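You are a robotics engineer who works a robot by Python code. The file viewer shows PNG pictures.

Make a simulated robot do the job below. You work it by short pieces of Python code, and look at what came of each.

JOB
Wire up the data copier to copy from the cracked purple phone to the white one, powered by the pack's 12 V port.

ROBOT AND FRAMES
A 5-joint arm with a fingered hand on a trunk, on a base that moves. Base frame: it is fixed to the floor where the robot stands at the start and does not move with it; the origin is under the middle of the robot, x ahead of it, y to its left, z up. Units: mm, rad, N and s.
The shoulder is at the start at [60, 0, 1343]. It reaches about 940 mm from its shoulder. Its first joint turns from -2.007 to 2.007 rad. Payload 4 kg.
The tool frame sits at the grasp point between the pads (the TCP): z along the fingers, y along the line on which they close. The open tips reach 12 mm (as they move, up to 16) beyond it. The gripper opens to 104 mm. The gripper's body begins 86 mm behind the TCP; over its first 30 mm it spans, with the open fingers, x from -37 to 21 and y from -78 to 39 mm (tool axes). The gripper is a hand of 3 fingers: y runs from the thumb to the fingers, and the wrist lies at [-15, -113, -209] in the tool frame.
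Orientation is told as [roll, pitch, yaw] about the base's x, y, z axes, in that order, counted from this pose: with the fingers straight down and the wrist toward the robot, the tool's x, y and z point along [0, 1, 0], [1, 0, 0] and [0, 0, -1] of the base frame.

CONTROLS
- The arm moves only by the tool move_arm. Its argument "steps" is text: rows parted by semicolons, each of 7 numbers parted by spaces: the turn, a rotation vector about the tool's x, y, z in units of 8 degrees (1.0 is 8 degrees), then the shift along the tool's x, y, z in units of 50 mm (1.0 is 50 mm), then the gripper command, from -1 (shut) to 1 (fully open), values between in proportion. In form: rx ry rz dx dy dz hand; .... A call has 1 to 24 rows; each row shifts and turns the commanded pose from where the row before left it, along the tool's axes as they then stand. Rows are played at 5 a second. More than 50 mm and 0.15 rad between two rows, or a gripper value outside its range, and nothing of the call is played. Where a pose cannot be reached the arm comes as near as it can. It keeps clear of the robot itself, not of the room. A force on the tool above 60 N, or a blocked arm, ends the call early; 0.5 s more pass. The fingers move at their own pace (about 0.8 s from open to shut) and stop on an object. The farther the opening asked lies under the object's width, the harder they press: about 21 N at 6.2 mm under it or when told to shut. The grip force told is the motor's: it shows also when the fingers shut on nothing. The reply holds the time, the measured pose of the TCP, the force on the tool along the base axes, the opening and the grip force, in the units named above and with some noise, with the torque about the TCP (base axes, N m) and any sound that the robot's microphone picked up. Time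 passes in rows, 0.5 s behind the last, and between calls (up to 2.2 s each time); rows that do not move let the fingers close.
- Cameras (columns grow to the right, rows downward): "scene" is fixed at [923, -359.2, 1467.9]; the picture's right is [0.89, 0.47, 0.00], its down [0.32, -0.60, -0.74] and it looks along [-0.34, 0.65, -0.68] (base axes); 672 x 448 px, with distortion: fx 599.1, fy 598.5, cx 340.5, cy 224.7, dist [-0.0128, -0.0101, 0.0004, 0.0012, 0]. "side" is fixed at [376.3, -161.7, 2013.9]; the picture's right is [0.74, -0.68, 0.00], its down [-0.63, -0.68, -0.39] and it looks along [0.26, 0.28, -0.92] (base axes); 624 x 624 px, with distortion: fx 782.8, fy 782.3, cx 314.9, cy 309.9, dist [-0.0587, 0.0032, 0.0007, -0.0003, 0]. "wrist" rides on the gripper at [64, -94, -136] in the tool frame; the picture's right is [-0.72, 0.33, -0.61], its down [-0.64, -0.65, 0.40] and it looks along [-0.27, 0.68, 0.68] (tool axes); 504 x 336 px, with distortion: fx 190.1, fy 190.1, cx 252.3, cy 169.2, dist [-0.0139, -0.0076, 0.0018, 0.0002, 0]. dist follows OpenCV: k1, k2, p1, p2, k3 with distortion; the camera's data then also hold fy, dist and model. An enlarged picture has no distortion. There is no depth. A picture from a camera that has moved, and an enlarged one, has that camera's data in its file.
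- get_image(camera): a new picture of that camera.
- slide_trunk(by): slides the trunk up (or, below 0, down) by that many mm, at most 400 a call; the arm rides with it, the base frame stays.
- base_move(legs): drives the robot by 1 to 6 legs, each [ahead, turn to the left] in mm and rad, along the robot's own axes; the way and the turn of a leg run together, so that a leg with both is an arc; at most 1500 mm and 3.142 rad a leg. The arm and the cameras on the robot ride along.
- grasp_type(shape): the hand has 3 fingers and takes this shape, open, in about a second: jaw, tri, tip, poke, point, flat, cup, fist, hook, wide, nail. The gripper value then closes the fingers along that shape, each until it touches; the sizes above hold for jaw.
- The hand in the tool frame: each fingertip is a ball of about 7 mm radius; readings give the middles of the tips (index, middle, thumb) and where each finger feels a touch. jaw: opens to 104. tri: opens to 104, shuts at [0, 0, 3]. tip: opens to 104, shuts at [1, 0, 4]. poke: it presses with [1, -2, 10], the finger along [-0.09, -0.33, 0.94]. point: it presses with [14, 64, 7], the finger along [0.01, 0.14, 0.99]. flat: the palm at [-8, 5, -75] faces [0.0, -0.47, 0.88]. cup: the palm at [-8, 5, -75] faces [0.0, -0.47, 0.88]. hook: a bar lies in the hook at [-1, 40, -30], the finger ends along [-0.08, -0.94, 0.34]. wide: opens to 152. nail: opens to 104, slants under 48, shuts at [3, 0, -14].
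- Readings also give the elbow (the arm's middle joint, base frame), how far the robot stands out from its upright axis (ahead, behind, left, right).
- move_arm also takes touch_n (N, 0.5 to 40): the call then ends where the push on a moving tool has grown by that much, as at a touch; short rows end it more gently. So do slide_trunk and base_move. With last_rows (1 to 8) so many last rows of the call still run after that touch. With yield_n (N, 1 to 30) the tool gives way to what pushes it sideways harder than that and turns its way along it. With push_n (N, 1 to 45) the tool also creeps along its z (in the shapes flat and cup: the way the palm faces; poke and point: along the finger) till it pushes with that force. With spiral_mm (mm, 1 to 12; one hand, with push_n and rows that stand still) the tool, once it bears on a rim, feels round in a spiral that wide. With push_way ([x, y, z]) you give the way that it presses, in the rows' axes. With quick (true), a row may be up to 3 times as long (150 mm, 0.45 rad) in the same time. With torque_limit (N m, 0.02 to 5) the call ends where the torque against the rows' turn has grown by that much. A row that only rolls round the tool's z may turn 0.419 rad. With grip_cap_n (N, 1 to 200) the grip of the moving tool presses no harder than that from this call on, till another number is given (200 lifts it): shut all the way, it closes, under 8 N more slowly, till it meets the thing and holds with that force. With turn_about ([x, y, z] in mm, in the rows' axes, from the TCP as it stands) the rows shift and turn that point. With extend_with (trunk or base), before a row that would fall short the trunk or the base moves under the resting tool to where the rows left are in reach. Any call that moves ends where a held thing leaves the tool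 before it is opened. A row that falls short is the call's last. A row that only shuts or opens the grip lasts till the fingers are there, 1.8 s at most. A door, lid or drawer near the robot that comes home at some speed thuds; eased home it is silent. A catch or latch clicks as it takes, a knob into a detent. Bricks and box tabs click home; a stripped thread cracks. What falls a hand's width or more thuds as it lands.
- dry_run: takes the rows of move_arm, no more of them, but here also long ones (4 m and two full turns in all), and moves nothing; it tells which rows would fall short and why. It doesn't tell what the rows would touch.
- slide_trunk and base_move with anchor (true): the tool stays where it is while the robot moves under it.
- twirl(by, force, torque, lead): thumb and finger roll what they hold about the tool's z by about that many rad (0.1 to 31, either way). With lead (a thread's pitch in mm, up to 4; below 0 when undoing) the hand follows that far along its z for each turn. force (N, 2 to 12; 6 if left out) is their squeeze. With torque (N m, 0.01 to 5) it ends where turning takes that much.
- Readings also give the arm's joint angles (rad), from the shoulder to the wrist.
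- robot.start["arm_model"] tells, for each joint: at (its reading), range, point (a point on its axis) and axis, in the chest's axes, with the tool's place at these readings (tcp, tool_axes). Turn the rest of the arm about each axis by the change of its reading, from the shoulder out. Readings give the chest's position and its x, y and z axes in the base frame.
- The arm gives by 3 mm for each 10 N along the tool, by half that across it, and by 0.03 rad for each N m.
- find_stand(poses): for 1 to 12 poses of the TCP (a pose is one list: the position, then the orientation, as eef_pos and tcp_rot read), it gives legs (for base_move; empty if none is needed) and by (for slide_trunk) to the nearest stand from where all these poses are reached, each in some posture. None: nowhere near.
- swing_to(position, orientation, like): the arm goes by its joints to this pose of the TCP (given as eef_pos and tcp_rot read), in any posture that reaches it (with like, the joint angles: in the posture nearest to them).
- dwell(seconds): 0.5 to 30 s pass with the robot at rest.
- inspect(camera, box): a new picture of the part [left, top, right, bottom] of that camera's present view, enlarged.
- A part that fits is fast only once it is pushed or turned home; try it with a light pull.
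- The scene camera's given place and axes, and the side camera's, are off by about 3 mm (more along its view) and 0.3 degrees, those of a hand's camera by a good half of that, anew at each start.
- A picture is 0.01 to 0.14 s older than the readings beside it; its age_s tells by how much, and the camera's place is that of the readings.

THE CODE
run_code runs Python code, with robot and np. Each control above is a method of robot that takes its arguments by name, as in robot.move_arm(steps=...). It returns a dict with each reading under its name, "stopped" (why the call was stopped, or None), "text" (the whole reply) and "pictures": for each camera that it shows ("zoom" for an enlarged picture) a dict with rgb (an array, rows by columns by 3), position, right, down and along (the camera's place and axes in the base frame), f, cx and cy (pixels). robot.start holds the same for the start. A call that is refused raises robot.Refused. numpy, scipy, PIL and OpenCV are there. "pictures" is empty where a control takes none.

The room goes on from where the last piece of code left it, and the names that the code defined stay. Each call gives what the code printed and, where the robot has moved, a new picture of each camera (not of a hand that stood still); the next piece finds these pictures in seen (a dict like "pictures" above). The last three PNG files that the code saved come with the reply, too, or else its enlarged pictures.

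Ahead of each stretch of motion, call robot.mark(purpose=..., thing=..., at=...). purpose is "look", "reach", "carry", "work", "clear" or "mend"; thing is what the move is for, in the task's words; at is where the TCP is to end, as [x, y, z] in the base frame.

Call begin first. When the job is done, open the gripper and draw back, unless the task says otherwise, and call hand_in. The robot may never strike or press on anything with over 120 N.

Request:
begin()

```text
The code runs in /workdir/runs/start0.
time: 0.0
eef_pos: [367.6, 247.0, 1021.1]
tcp_rot: [0.043, -0.499, 0.593]
contact_force: [0.0, 0.8, 0.4]
torque: [0.03, -0.02, 0.01]
opening: 103.6
grip_force: 0.1
shape: jaw
fingertips: [[6.0, 57.3, 3.0], [-10.6, 58.7, 3.8], [0.0, -58.8, 1.6]]
joint angles: [-0.63, 1.025, 0.0, 2.553, 0.0, -1.58, 0.042]
elbow: [309.2, 181.7, 1489.2]
trunk travel left (down, up): [-856.0, 134.0]
robot x, y, heading: [1.4, 1.3, -0.003]
stands out: [431.0, 286.0, 326.0, 326.0]
chest position: [-1.1, 0.5, 1343.2]
chest axes: [[1.0, 0.0, 0.0], [0.0, 1.0, -0.0002], [0.0, 0.0002, 1.0]]
at 0 s; pictures: scene, wrist, side
```

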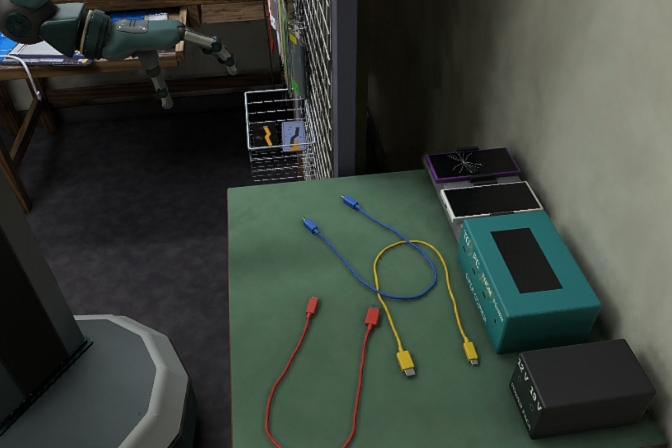

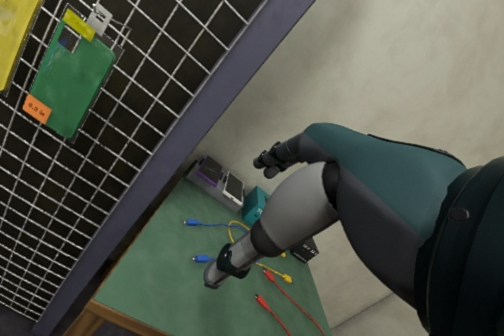

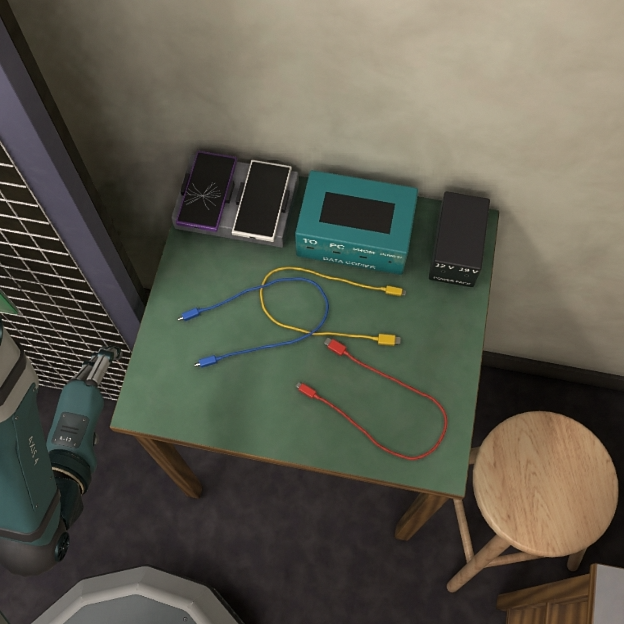

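```python
print(robot.start.keys())
print(robot.start['arm_model'])
for k,v in robot.start['pictures'].items():
    print(k,{a:b for a,b in v.items() if a!='rgb'})
from PIL import Image
def save(p,name):
    Image.fromarray(p['rgb']).save(name)
def zoom(cam,box,name):
    r=robot.inspect(camera=cam,box=box)
    p=r['pictures']['zoom']; save(p,name); return p
z1=zoom('side',[290,160,430,300],'z1.png')
z2=zoom('side',[165,135,305,275],'z2.png')
z3=zoom('side',[400,180,520,300],'z3.png')
print({a:b for a,b in z1.items() if a!='rgb'}, z1['rgb'].shape)
```

```text
dict_keys(['stopped', 'text', 'time', 'eef_pos', 'tcp_rot', 'contact_force', 'torque', 'opening', 'grip_force', 'shape', 'fingertips', 'joint angles', 'elbow', 'trunk travel left (down, up)', 'robot x, y, heading', 'stands out', 'chest position', 'chest axes', 'pictures', 'arm_model'])
{'at': [-0.63094, 1.02364, 0.0, 2.55254, 0.0, -1.5797, 0.04206], 'range': [[-1.95477, 1.95477], [-0.31416, 2.70526], [0.0, 0.0], [0.03491, 2.56563], [0.0, 0.0], [-2.00713, 2.00713], [-3.00197, 3.00197]], 'point': [[60.0, -0.2, -99.9], [60.0, -0.2, 0.1], [130.2, 51.1, 53.0], [309.7, 182.2, 144.7], [298.5, 174.0, 26.1], [216.5, 114.1, -192.7], [268.0, 151.8, -221.6]], 'axis': [[0.0, 0.0002, -1.0], [-0.5899, 0.8075, 0.0001], [0.0, 0.0, 0.0], [-0.5899, 0.8075, 0.0001], [0.0, 0.0, 0.0], [-0.5899, 0.8075, 0.0001], [0.7354, 0.5373, -0.413]], 'slides': [False, False, False, False, False, False, False], 'tcp': [368.3, 245.6, -321.4], 'tool_axes': [[-0.5753, 0.817, 0.0384], [0.7285, 0.4905, 0.4782], [0.3718, 0.3031, -0.8774]]}
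scene {'position': array([ 923. , -359.2, 1467.9]), 'right': array([0.8851, 0.4654, 0.    ]), 'down': array([ 0.3151, -0.5993, -0.7359]), 'along': array([-0.3425,  0.6514, -0.6771]), 'f': 599.1, 'cx': 340.5, 'cy': 224.7, 'fy': 598.5, 'dist': array([-0.0128, -0.0101,  0.0004,  0.0012,  0.    ]), 'model': 'radial', 'age_s': 0.027}
wrist {'position': array([ 213.2,  211.4, 1099. ]), 'right': array([ 0.4222, -0.6155,  0.6655]), 'down': array([ 0.0432, -0.7197, -0.693 ]), 'along': array([ 0.9054,  0.3213, -0.2773]), 'f': 190.1, 'cx': 252.3, 'cy': 169.2, 'fy': 190.1, 'dist': array([-0.0139, -0.0076,  0.0018,  0.0002,  0.    ]), 'model': 'radial', 'age_s': 0.039}
side {'position': array([ 376.3, -161.7, 2013.9]), 'right': array([ 0.7353, -0.6778,  0.    ]), 'down': array([-0.6251, -0.6781, -0.3866]), 'along': array([ 0.262 ,  0.2842, -0.9223]), 'f': 782.8, 'cx': 314.9, 'cy': 309.9, 'fy': 782.3, 'dist': array([-0.0587,  0.0032,  0.0007, -0.0003,  0.    ]), 'model': 'radial', 'age_s': 0.044}
{'position': array([ 376.3, -161.7, 2013.9]), 'right': array([ 0.7353, -0.6778,  0.    ]), 'down': array([-0.6251, -0.6781, -0.3866]), 'along': array([ 0.262 ,  0.2842, -0.9223]), 'f': 3471.9, 'cx': 111.0, 'cy': 668.0, 'age_s': 0.044} (624, 624, 3)
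at 0 s; pictures: z1.png, z2.png, z3.png
```

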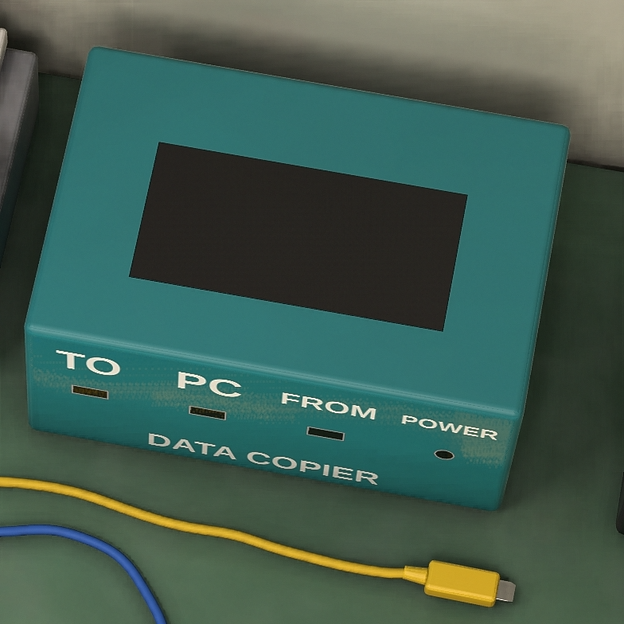

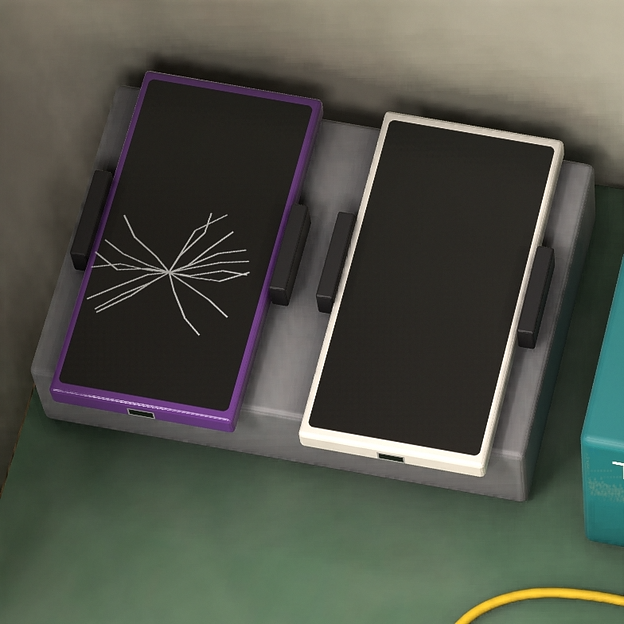

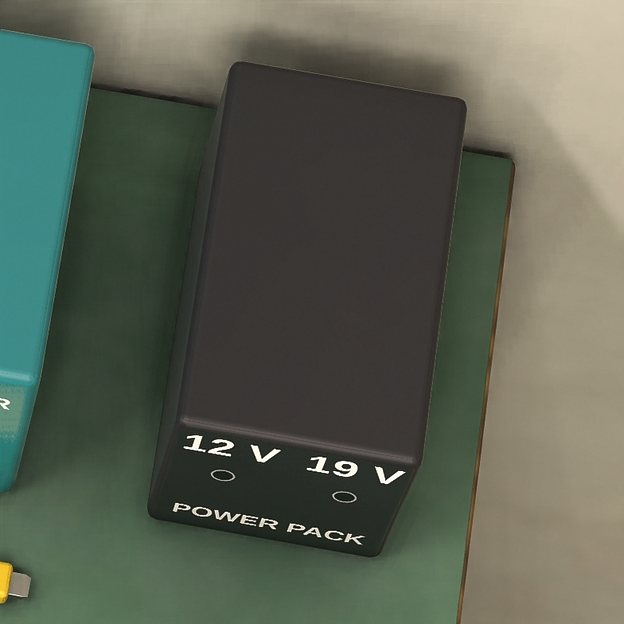

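```python
z4=zoom('side',[165,290,245,370],'z4.png')
z5=zoom('side',[360,275,440,355],'z5.png')
z6=zoom('side',[280,325,360,405],'z6.png')
```

```text
at 0 s; pictures: z4.png, z5.png, z6.png
```

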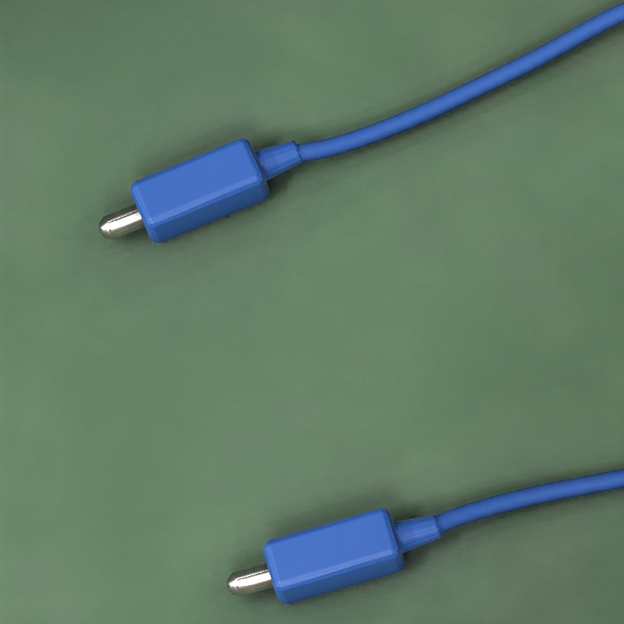

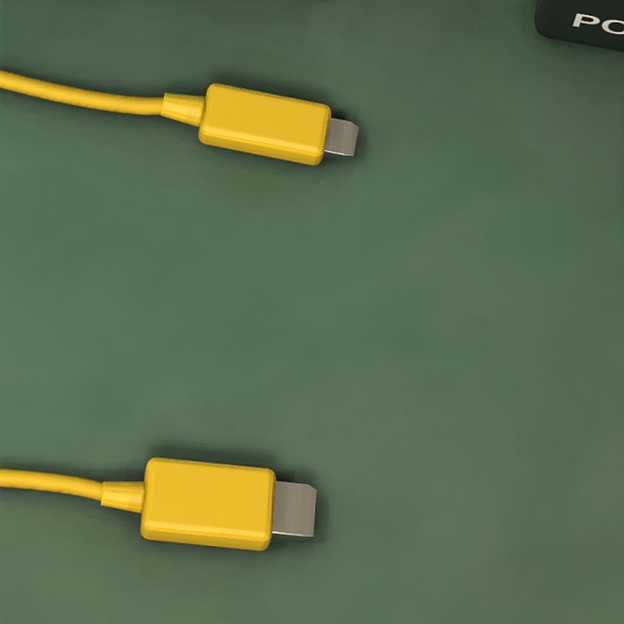

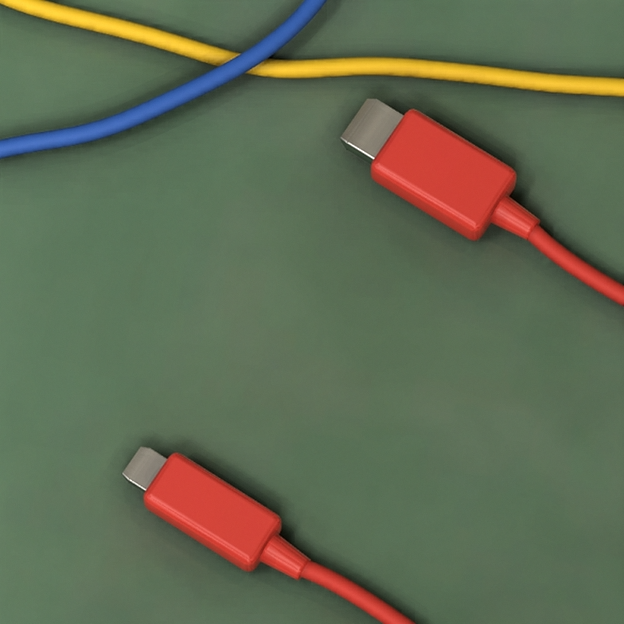

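```python
s4=zoom('scene',[280,175,392,250],'s4.png')
s5=zoom('scene',[385,320,497,395],'s5.png')
s6=zoom('scene',[285,275,397,350],'s6.png')
```

```text
at 0 s; pictures: s4.png, s5.png, s6.png
```

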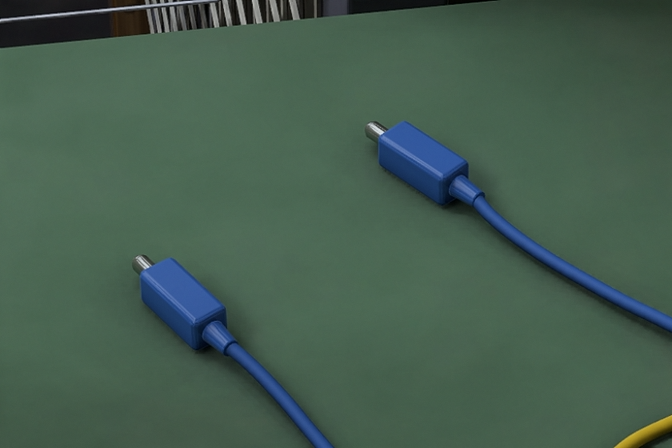

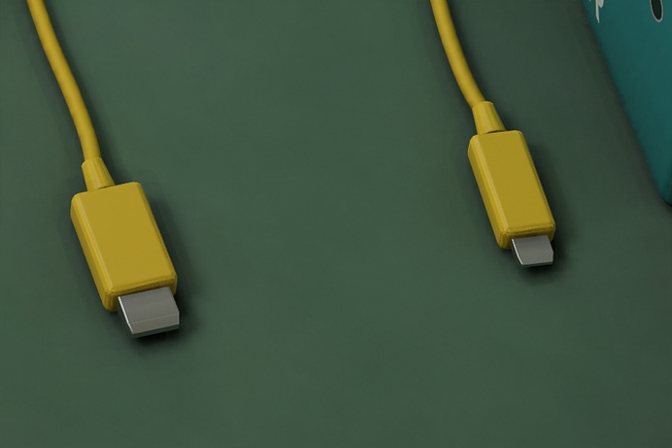

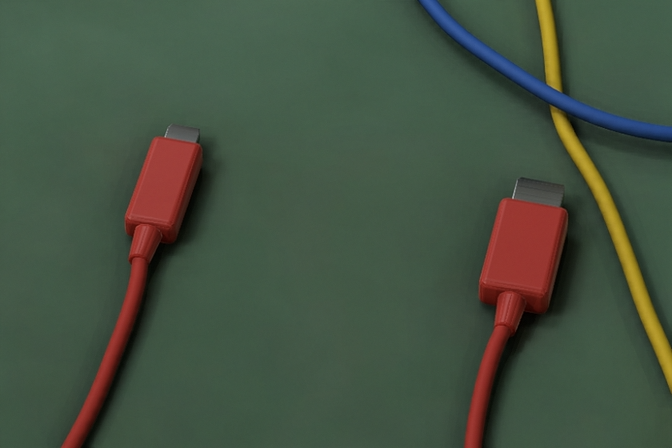

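```python
s1=zoom('scene',[440,200,620,360],'s1.png')
s2=zoom('scene',[410,135,560,235],'s2.png')
s3=zoom('scene',[495,330,672,448],'s3.png')
for s in (s1,s2,s3): print({a:b for a,b in s.items() if a in('f','cx','cy')}, s['rgb'].shape)
```

```text
{'f': 1670.8, 'cx': -193.4, 'cy': 69.2} (448, 672, 3)
{'f': 2676.0, 'cx': -309.9, 'cy': 401.8} (448, 672, 3)
{'f': 2248.5, 'cx': -579.5, 'cy': -395.8} (448, 672, 3)
at 0 s; pictures: s1.png, s2.png, s3.png
```

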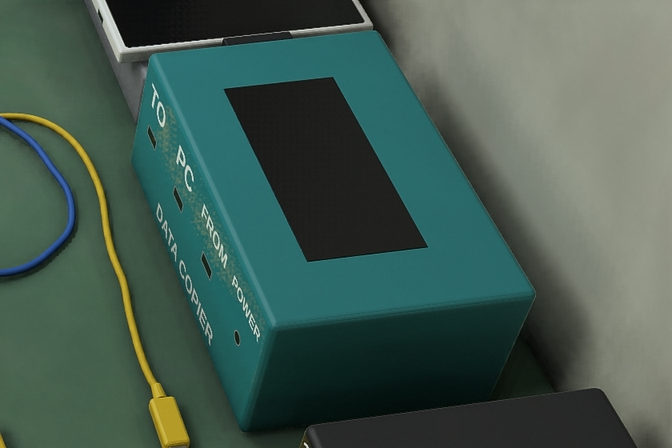

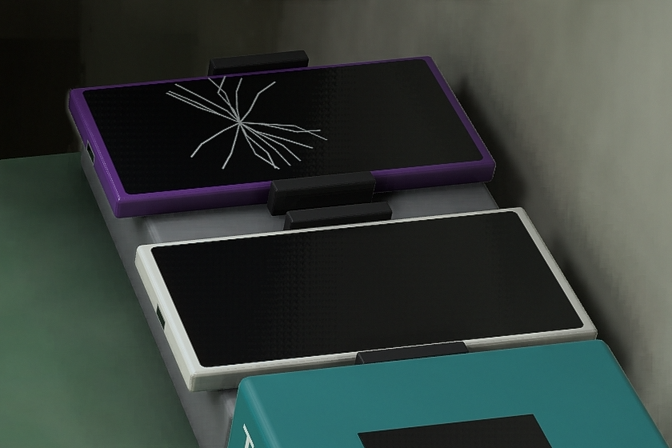

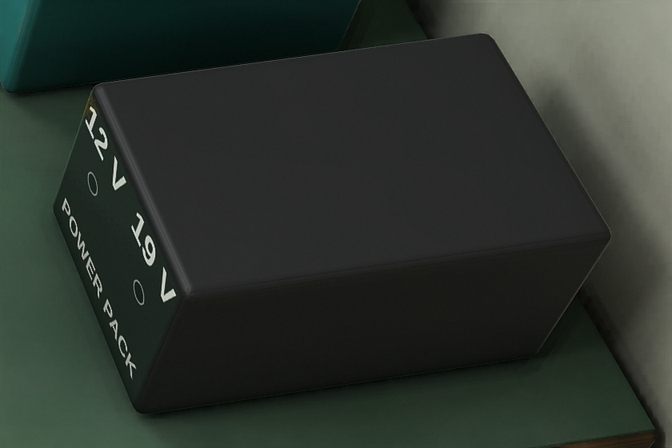

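```python
import cv2
np.set_printoptions(precision=2,suppress=True,linewidth=150)
def ray(p,uv):
    u,v=uv
    if 'dist' in p and p['dist'] is not None:
        K=np.array([[p['f'],0,p['cx']],[0,p.get('fy',p['f']),p['cy']],[0,0,1]])
        x,y=cv2.undistortPoints(np.array([[[u,v]]],float),K,np.array(p['dist'],float))[0,0]
    else:
        x,y=(u-p['cx'])/p['f'],(v-p['cy'])/p['f']
    d=x*np.array(p['right'])+y*np.array(p['down'])+np.array(p['along'])
    return np.array(p['position'],float),d/np.linalg.norm(d)
def proj(p,X):
    d=np.array(X,float)-p['position']
    c=np.array([d@p['right'],d@p['down'],d@p['along']])
    if 'dist' in p and p['dist'] is not None:
        K=np.array([[p['f'],0,p['cx']],[0,p.get('fy',p['f']),p['cy']],[0,0,1]])
        return cv2.projectPoints(c[None],np.zeros(3),np.zeros(3),K,np.array(p['dist'],float))[0][0,0]
    return np.array([p['cx']+p['f']*c[0]/c[2],p['cy']+p['f']*c[1]/c[2]])
def tri(*obs):
    A=np.zeros((3,3));b=np.zeros(3);R=[]
    for p,uv in obs:
        o,d=ray(p,uv);M=np.eye(3)-np.outer(d,d);A+=M;b+=M@o;R.append((o,M))
    X=np.linalg.solve(A,b)
    return X,[round(float(np.linalg.norm(M@(X-o))),2) for o,M in R]
def onz(p,uv,z):
    o,d=ray(p,uv);return o+d*(z-o[2])/d[2]
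pts={
'TO':((z1,(90,392)),(s1,(152,137))),
'PC':((z1,(207,413)),(s1,(178.5,199))),
'FROM':((z1,(325.5,434)),(s1,(207,266))),
'POWER':((z1,(444,454.5)),(s1,(237.5,338))),
'scrTL':((z1,(159,142)),(s1,(333,77))),
'scrTR':((z1,(468,195)),(s1,(428,247))),
'scrBL':((z1,(129,276)),(s1,(224,89))),
'scrBR':((z1,(443,331)),(s1,(307,261))),
'purple':((z2,(141,413)),(s2,(90.5,153))),
'white':((z2,(391,458)),(s2,(161,316))),
'crack':((z2,(169,272)),(s2,(240,122))),
'12V':((z3,(223,475)),(s3,(93,184))),
'19V':((z3,(344,496.5)),(s3,(139,292))),
'b1tip':((z4,(101,229)),(s4,(369,125))),
'b1boot':((z4,(299,152)),(s4,(480,199))),
'b2tip':((z4,(229,584)),(s4,(137,258))),
'b2boot':((z4,(438,526)),(s4,(230,348))),
'yCtip':((z5,(357,140)),(s5,(538,265))),
'yCboot':((z5,(163,105)),(s5,(481,105))),
'yAtip':((z5,(316,511)),(s5,(156,333))),
'yAboot':((z5,(103,493)),(s5,(91,161))),
'rCtip':((z6,(132,461)),(s6,(184,127))),
'rCboot':((z6,(304,569)),(s6,(139,260))),
'rAtip':((z6,(354,119)),(s6,(541,182))),
'rAboot':((z6,(534,229)),(s6,(504,330))),
}
P={}
for k,o in pts.items():
    P[k],e=tri(*o);print(k,P[k],e)
st=robot.start['pictures']
print('table corner',tri((st['side'],(112,428)),(st['scene'],(228,189))))
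```

```text
TO [788.11 296.57 824.54] [2.34, 2.34]
PC [815.38 259.87 823.68] [2.42, 2.42]
FROM [842.76 222.74 823.23] [2.44, 2.44]
POWER [870.   185.79 822.95] [2.35, 2.35]
scrTL [866.36 342.08 865.46] [2.46, 2.46]
scrTR [937.32 245.5  864.86] [2.54, 2.54]
scrBL [818.18 307.16 864.83] [2.25, 2.25]
scrBR [888.82 210.36 864.68] [2.3, 2.3]
purple [669.36 458.41 825.4 ] [1.98, 1.98]
white [728.28 377.58 825.75] [2.4, 2.4]
crack [716.44 497.03 831.23] [2.29, 2.29]
12V [924.02 112.31 822.34] [2.35, 2.35]
19V [947.65  80.21 822.01] [2.39, 2.39]
b1tip [543.8  362.77 785.85] [1.74, 1.74]
b1boot [587.49 348.06 785.48] [2.15, 2.15]
b2tip [512.44 280.65 785.18] [1.39, 1.39]
b2boot [553.77 260.87 784.49] [1.56, 1.56]
yCtip [864.91 136.72 781.54] [2.13, 2.13]
yCboot [838.9  171.7  783.09] [2.38, 2.38]
yAtip [795.64  80.67 781.17] [1.59, 1.59]
yAboot [764.45 114.78 783.03] [2.04, 2.04]
rCtip [615.86 141.89 781.71] [1.42, 1.42]
rCboot [626.7  100.25 781.29] [1.6, 1.6]
rAtip [702.82 166.44 782.64] [1.76, 1.76]
rAboot [714.18 122.1  781.74] [1.67, 1.67]
table corner (array([347.12, 291.51, 778.04]), [2.6, 2.6])
at 0 s; pictures: none, as the robot has not moved
```

```python
row=np.array([P[k] for k in ['purple','white','TO','PC','FROM','POWER','12V','19V']])
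d=np.linalg.svd(row[:,:2]-row[:,:2].mean(0))[2][0]
d=d*np.sign(d[1]); V=np.array([d[0],d[1],0]); U=np.array([d[1],-d[0],0]); Z=np.array([0,0,1.])
print(U,np.degrees(np.arctan2(U[1],U[0])))
T=np.array([U,V,Z])
for k in P: print(k,T@P[k])
sd=st['side'];sc=st['scene']
for n,uv,z in [('FL',(112,428),778),('FR',(465,496),778),('BR',(499,210),778),('legL foot',(195,497),0),('legR foot',(403,540),0),('stool c',(546,484),450),('stool foot',(452,588),0),('stool foot2',(470,562),0),('stool foot3',(575,567),0),('cab',(592,566),750),('cab foot',(500,595),0),('post foot',(140,350),0),('base front',(140,567),200),('base front',(140,567),300),('grid bottom',(120,398),0),('grid bottom',(10,385),0)]:
    print(n,T@onz(sd,uv,z))
a=zoom('side',[0,312,312,624],'a.png')
b=zoom('side',[312,312,624,624],'b.png')
c=zoom('scene',[0,0,400,267],'c.png')
```

```text
[0.81 0.59 0.  ] 36.37576304092404
TO [ 810.43 -228.63  824.54]
PC [ 810.62 -274.35  823.68]
FROM [ 810.65 -320.49  823.23]
POWER [ 810.66 -366.39  822.95]
scrTL [ 900.43 -238.39  865.46]
scrTR [ 900.28 -358.24  864.86]
scrBL [ 840.93 -237.94  864.83]
scrBR [ 840.39 -357.77  864.68]
purple [810.8  -27.89 825.4 ]
white [ 810.3  -127.92  825.75]
crack [871.62 -24.72 831.23]
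12V [ 810.58 -457.59  822.34]
19V [ 810.57 -497.45  822.01]
b1tip [652.98 -30.43 785.85]
b1boot [679.44 -68.19 785.48]
b2tip [579.03 -77.96 785.18]
b2boot [ 600.58 -118.39  784.49]
yCtip [ 777.47 -402.88  781.54]
yCboot [ 777.27 -359.29  783.09]
yAtip [ 688.45 -406.92  781.17]
yAboot [ 683.56 -360.96  783.03]
rCtip [ 580.01 -251.02  781.71]
rCboot [ 564.04 -290.96  781.29]
rAtip [ 664.59 -282.82  782.64]
rAboot [ 647.43 -325.26  781.74]
FL [449.85  27.86 778.  ]
FR [ 450.25 -545.5   778.  ]
BR [ 972.68 -546.05  778.  ]
legL foot [470.59   8.42   0.  ]
legR foot [ 466.   -527.28    0.  ]
stool c [ 568.26 -753.38  450.  ]
stool foot [ 374.92 -662.68    0.  ]
stool foot2 [ 444.2  -698.64    0.  ]
stool foot3 [ 479.58 -957.71    0.  ]
cab [ 384.36 -758.93  750.  ]
cab foot [ 380.09 -780.59    0.  ]
post foot [827.83 254.59   0.  ]
base front [270.24  55.22 200.  ]
base front [266.75  32.69 300.  ]
grid bottom [685.86 270.12   0.  ]
grid bottom [662.83 574.95   0.  ]
at 0 s; pictures: a.png, b.png, c.png
```

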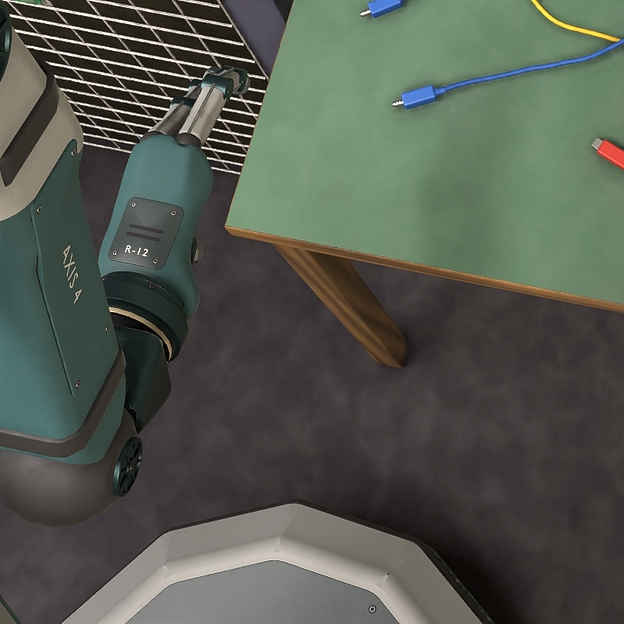

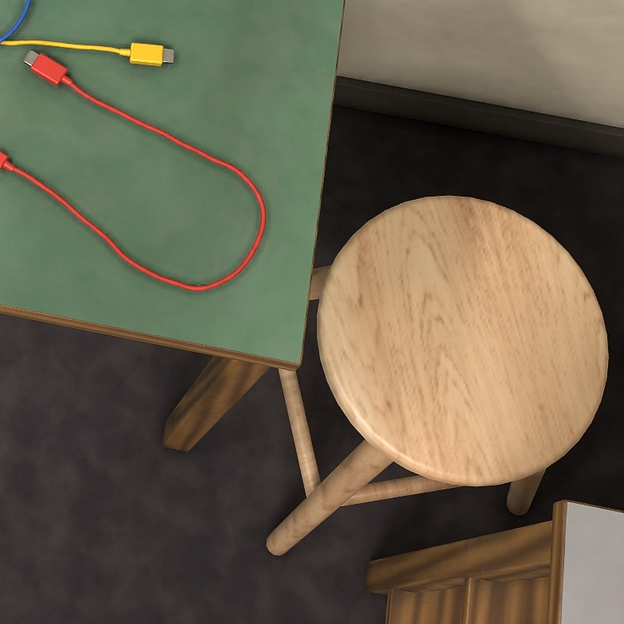

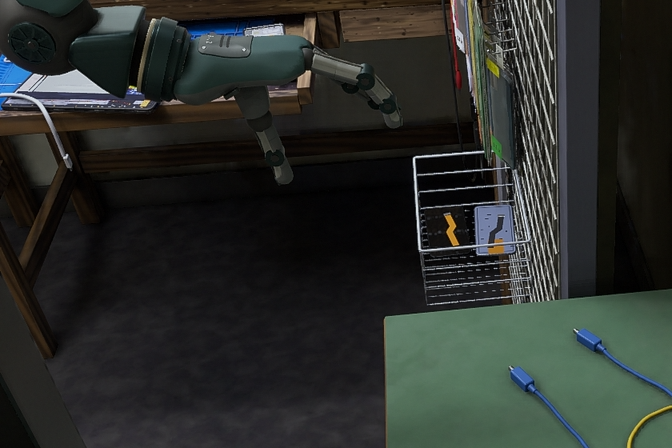

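```python
a=zoom('scene',[135,20,255,120],'a.png')
b=zoom('side',[0,0,200,420],'b.png')
c=zoom('wrist',[0,0,336,336],'c.png')
for s in (a,b,c): print({a:b for a,b in s.items() if a in('f','cx','cy')}, s['rgb'].shape)
```

```text
{'f': 2658.5, 'cx': 984.3, 'cy': 913.5} (448, 672, 3)
{'f': 1142.2, 'cx': 469.6, 'cy': 461.6} (624, 624, 3)
{'f': 161.7, 'cx': 259.4, 'cy': 170.4} (332, 504, 3)
at 0 s; pictures: a.png, b.png, c.png
```

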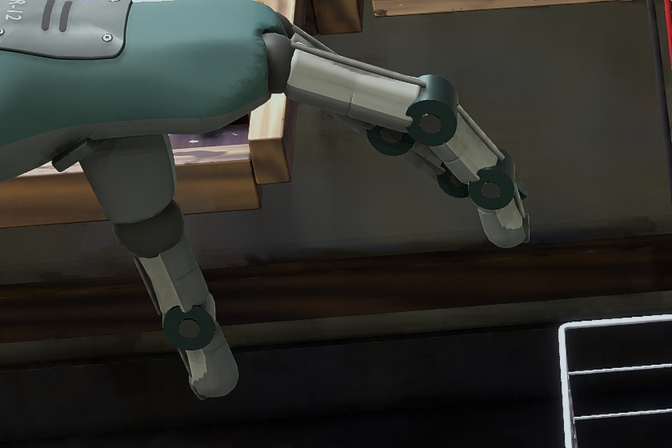

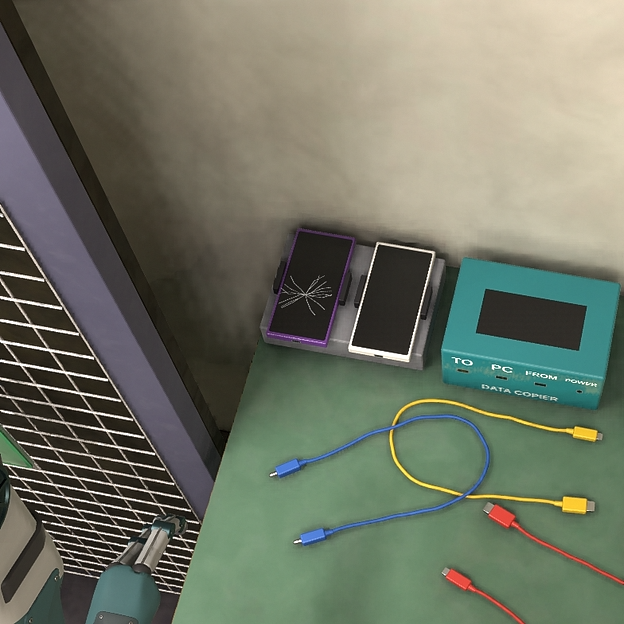

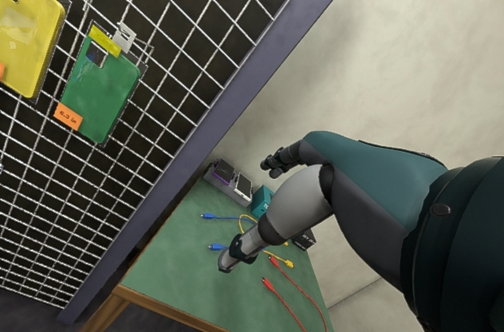

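```python
def az(p,uv):
    o,d=ray(p,uv);o=T@o;d=T@d;return o[:2],d[:2]/np.linalg.norm(d[:2])
def show(n,p,uv):
    o,d=az(p,uv)
    print(n,o,np.degrees(np.arctan2(d[1],d[0])).round(1),' v at u=600,650,700,750,800:',[round(o[1]+d[1]/d[0]*(u-o[0])) for u in (600,650,700,750,800)])
for n,uv in [('sideL',(0,210)),('sideL',(200,520)),('sideM',(0,95)),('sideM',(217,480)),('sideR',(10,0)),('sideR',(222,450))]: show(n,b,uv)
for n,uv in [('scL',(333,170)),('scL',(332,10)),('scR',(356,170)),('scR',(358,10)),('basket front',(245,92)),('basket front',(249,152))]: show(n,sc,uv)
wr=st['wrist']
for n,uv in [('wL',(268,0)),('wL',(100,240)),('wR',(312,0)),('wR',(150,205))]: show(n,wr,uv)
print(T@wr['position'],T@sc['position'],T@sd['position'])
Image.fromarray(wr['rgb']).resize((1512,1008),Image.LANCZOS).save('a.png')
Image.fromarray(sc['rgb']).resize((1344,896),Image.LANCZOS).save('b.png')
```

```text
sideL [ 207.08 -353.37] 45.8  v at u=600,650,700,750,800: [51, 103, 154, 206, 257]
sideL [ 207.08 -353.37] 45.8  v at u=600,650,700,750,800: [50, 102, 153, 204, 256]
sideM [ 207.08 -353.37] 42.0  v at u=600,650,700,750,800: [1, 46, 91, 136, 181]
sideM [ 207.08 -353.37] 41.7  v at u=600,650,700,750,800: [-3, 41, 86, 130, 175]
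sideR [ 207.08 -353.37] 38.9  v at u=600,650,700,750,800: [-37, 4, 44, 84, 125]
sideR [ 207.08 -353.37] 39.7  v at u=600,650,700,750,800: [-28, 14, 55, 97, 138]
scL [ 530.11 -836.62] 82.3  v at u=600,650,700,750,800: [-323, 45, 413, 781, 1149]
scL [ 530.11 -836.62] 82.2  v at u=600,650,700,750,800: [-326, 39, 404, 769, 1134]
scR [ 530.11 -836.62] 79.5  v at u=600,650,700,750,800: [-459, -190, 80, 350, 620]
scR [ 530.11 -836.62] 79.7  v at u=600,650,700,750,800: [-454, -180, 94, 368, 642]
basket front [ 530.11 -836.62] 91.6  v at u=600,650,700,750,800: [-3377, -5194, -7011, -8828, -10645]
basket front [ 530.11 -836.62] 91.9  v at u=600,650,700,750,800: [-2895, -4368, -5840, -7313, -8786]
wL [297.03  43.76] 9.3  v at u=600,650,700,750,800: [94, 102, 110, 118, 126]
wL [297.03  43.76] 7.2  v at u=600,650,700,750,800: [82, 89, 95, 101, 108]
wR [297.03  43.76] 1.5  v at u=600,650,700,750,800: [52, 53, 55, 56, 57]
wR [297.03  43.76] 0.7  v at u=600,650,700,750,800: [48, 48, 49, 50, 50]
[ 297.03   43.76 1099.  ] [ 530.11 -836.62 1467.9 ] [ 207.08 -353.37 2013.9 ]
at 0 s; pictures: a.png, b.png
```

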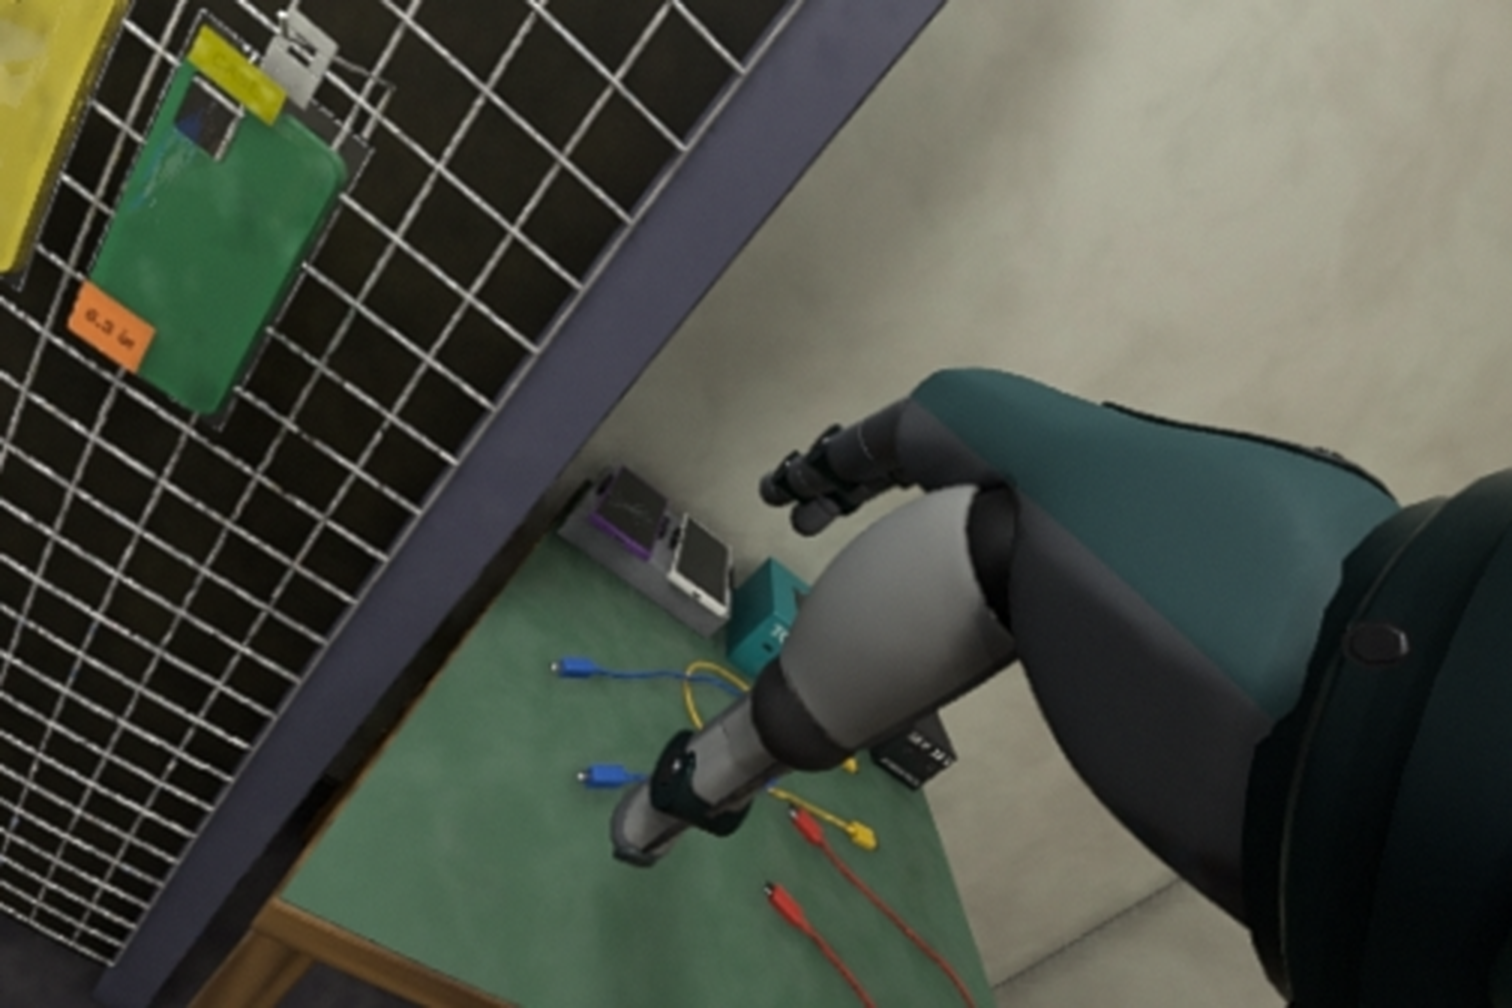

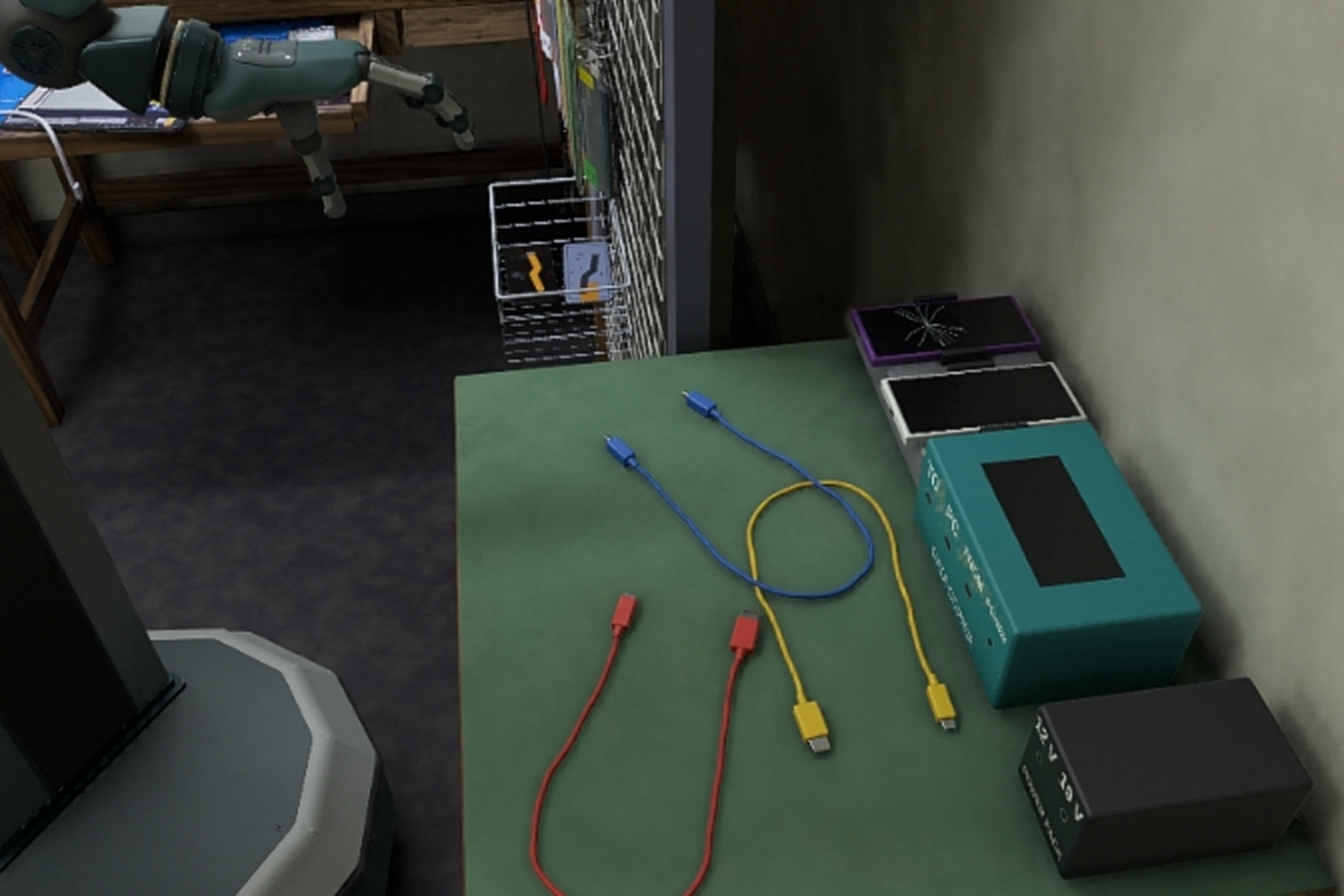

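```python
def zz(cam,X,half,name):
    p=st[cam];c=proj(p,X);H,W=p['rgb'].shape[:2]
    hx=half*W/H
    return zoom(cam,[int(round(c[0]-hx)),int(round(c[1]-half)),int(round(c[0]+hx)),int(round(c[1]+half))],name)
def pair(X,half,name):
    a=zz('side',X,half,'t1.png');b=zz('scene',X,half,'t2.png')
    im=np.zeros((624,624+672,3),np.uint8);im[:,:624]=a['rgb'];im[:448,624:]=b['rgb']
    Image.fromarray(im).save(name);return a,b
import os
pyC=pair((P['yCtip']*.6+P['yCboot']*.4),24,'a.png')
pyA=pair((P['yAtip']*.6+P['yAboot']*.4),24,'b.png')
pb2=pair((P['b2tip']*.6+P['b2boot']*.4),24,'c.png')
os.remove('t1.png');os.remove('t2.png')
print([(p['f'],p['cx'],p['cy']) for p in pyC])
```

```text
[(10131.8, -738.9, 570.3), (5567.4, -867.7, -979.7)]
at 0 s; pictures: a.png, b.png, c.png
```

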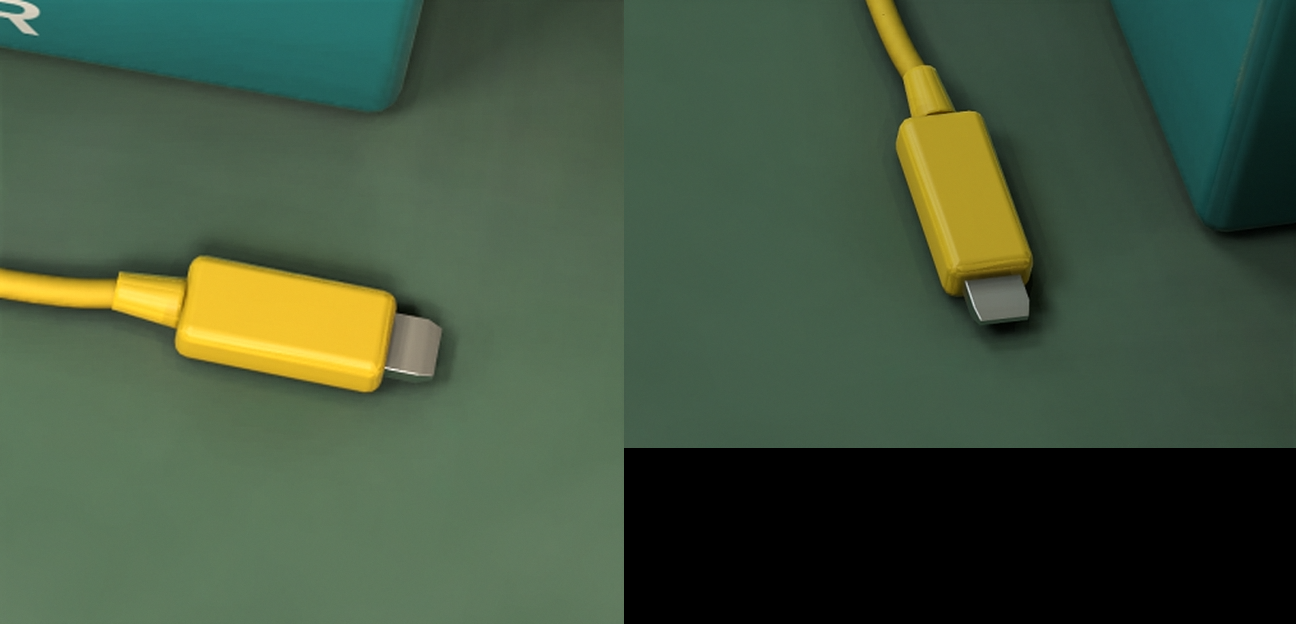

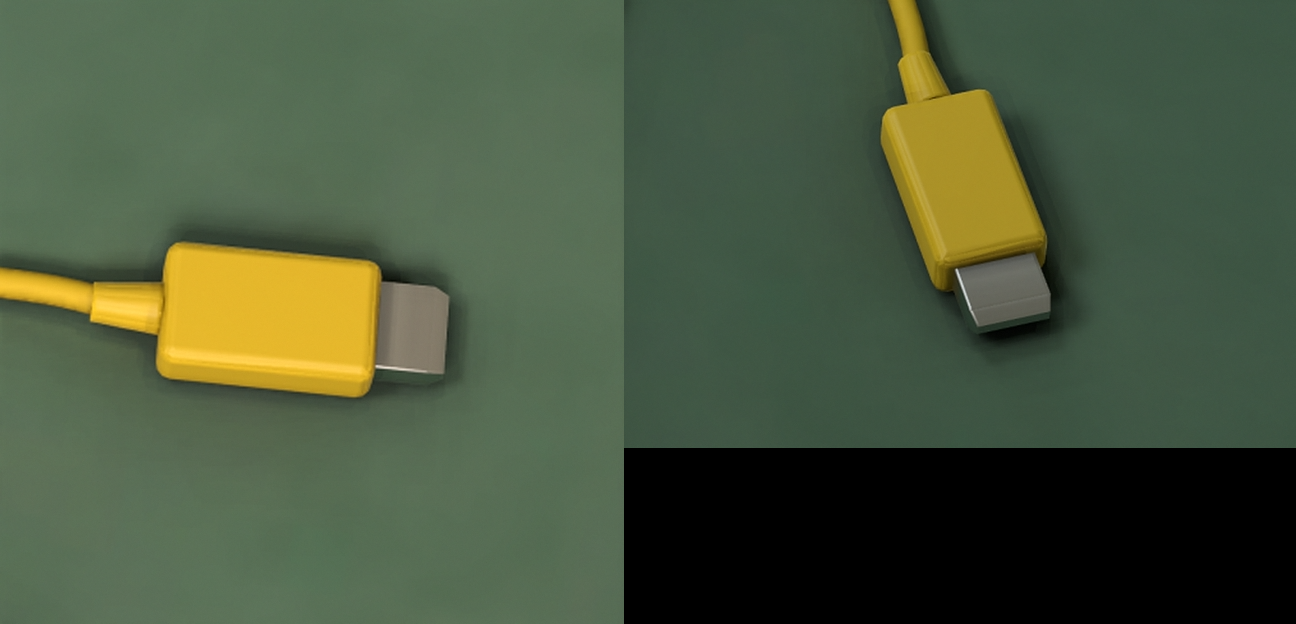

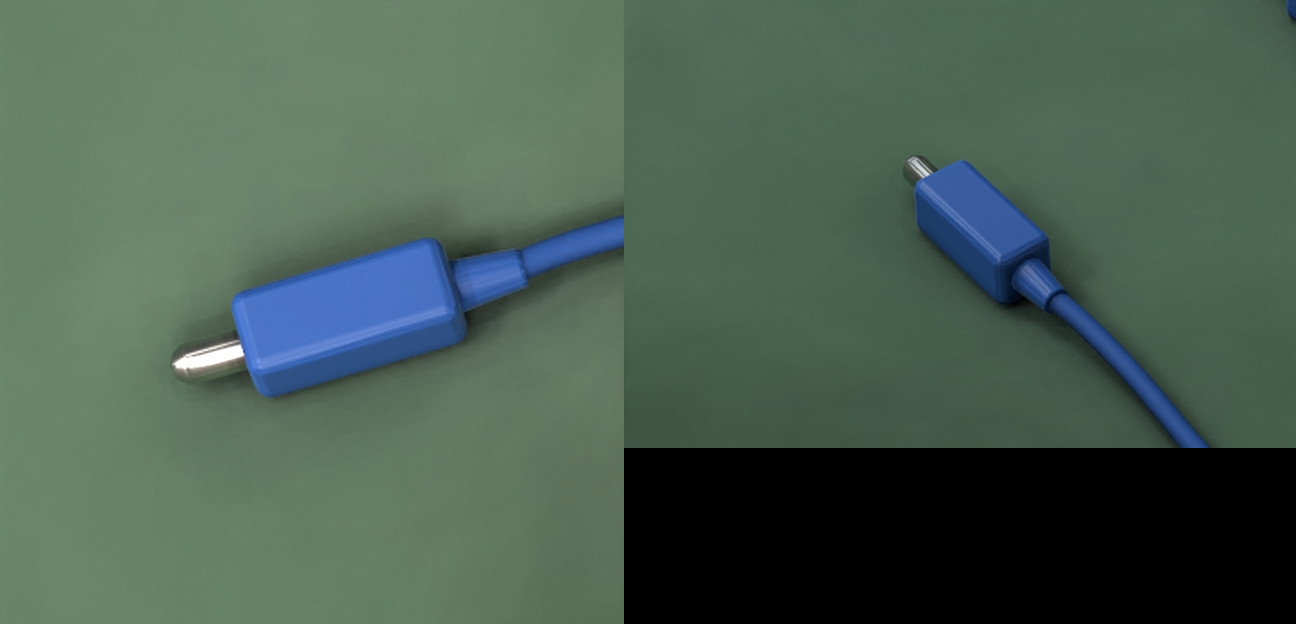

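```python
robot.mark(purpose="reach",thing="cable plugs",at=[367.6,247.0,1021.1])
r=robot.grasp_type(shape='tip')
print(r['text'])
a=zoom('scene',[105,0,255,120],'a.png')
b=zoom('side',[30,330,150,450],'b.png')
hand_open=(a,b,r)
```

```text
time: 0.9
eef_pos: [367.6, 247.0, 1021.1]
tcp_rot: [0.043, -0.499, 0.593]
contact_force: [0.6, 0.3, -0.1]
torque: [0.01, 0.03, 0.03]
opening: 103.3
grip_force: 0.1
shape: tip
fingertips: [[0.8, 57.8, 2.1], [-9.0, -3.6, -43.5], [0.0, -58.8, 1.6]]
joint angles: [-0.63, 1.025, 0.0, 2.553, 0.0, -1.58, 0.042]
elbow: [309.2, 181.7, 1489.2]
trunk travel left (down, up): [-856.0, 134.0]
robot x, y, heading: [1.4, 1.3, -0.003]
stands out: [423.0, 286.0, 326.0, 326.0]
chest position: [-1.1, 0.5, 1343.2]
chest axes: [[1.0, 0.0, 0.0], [0.0, 1.0, -0.0002], [0.0, 0.0002, 1.0]]
at 1 s; pictures: scene, wrist, side, a.png, b.png
```

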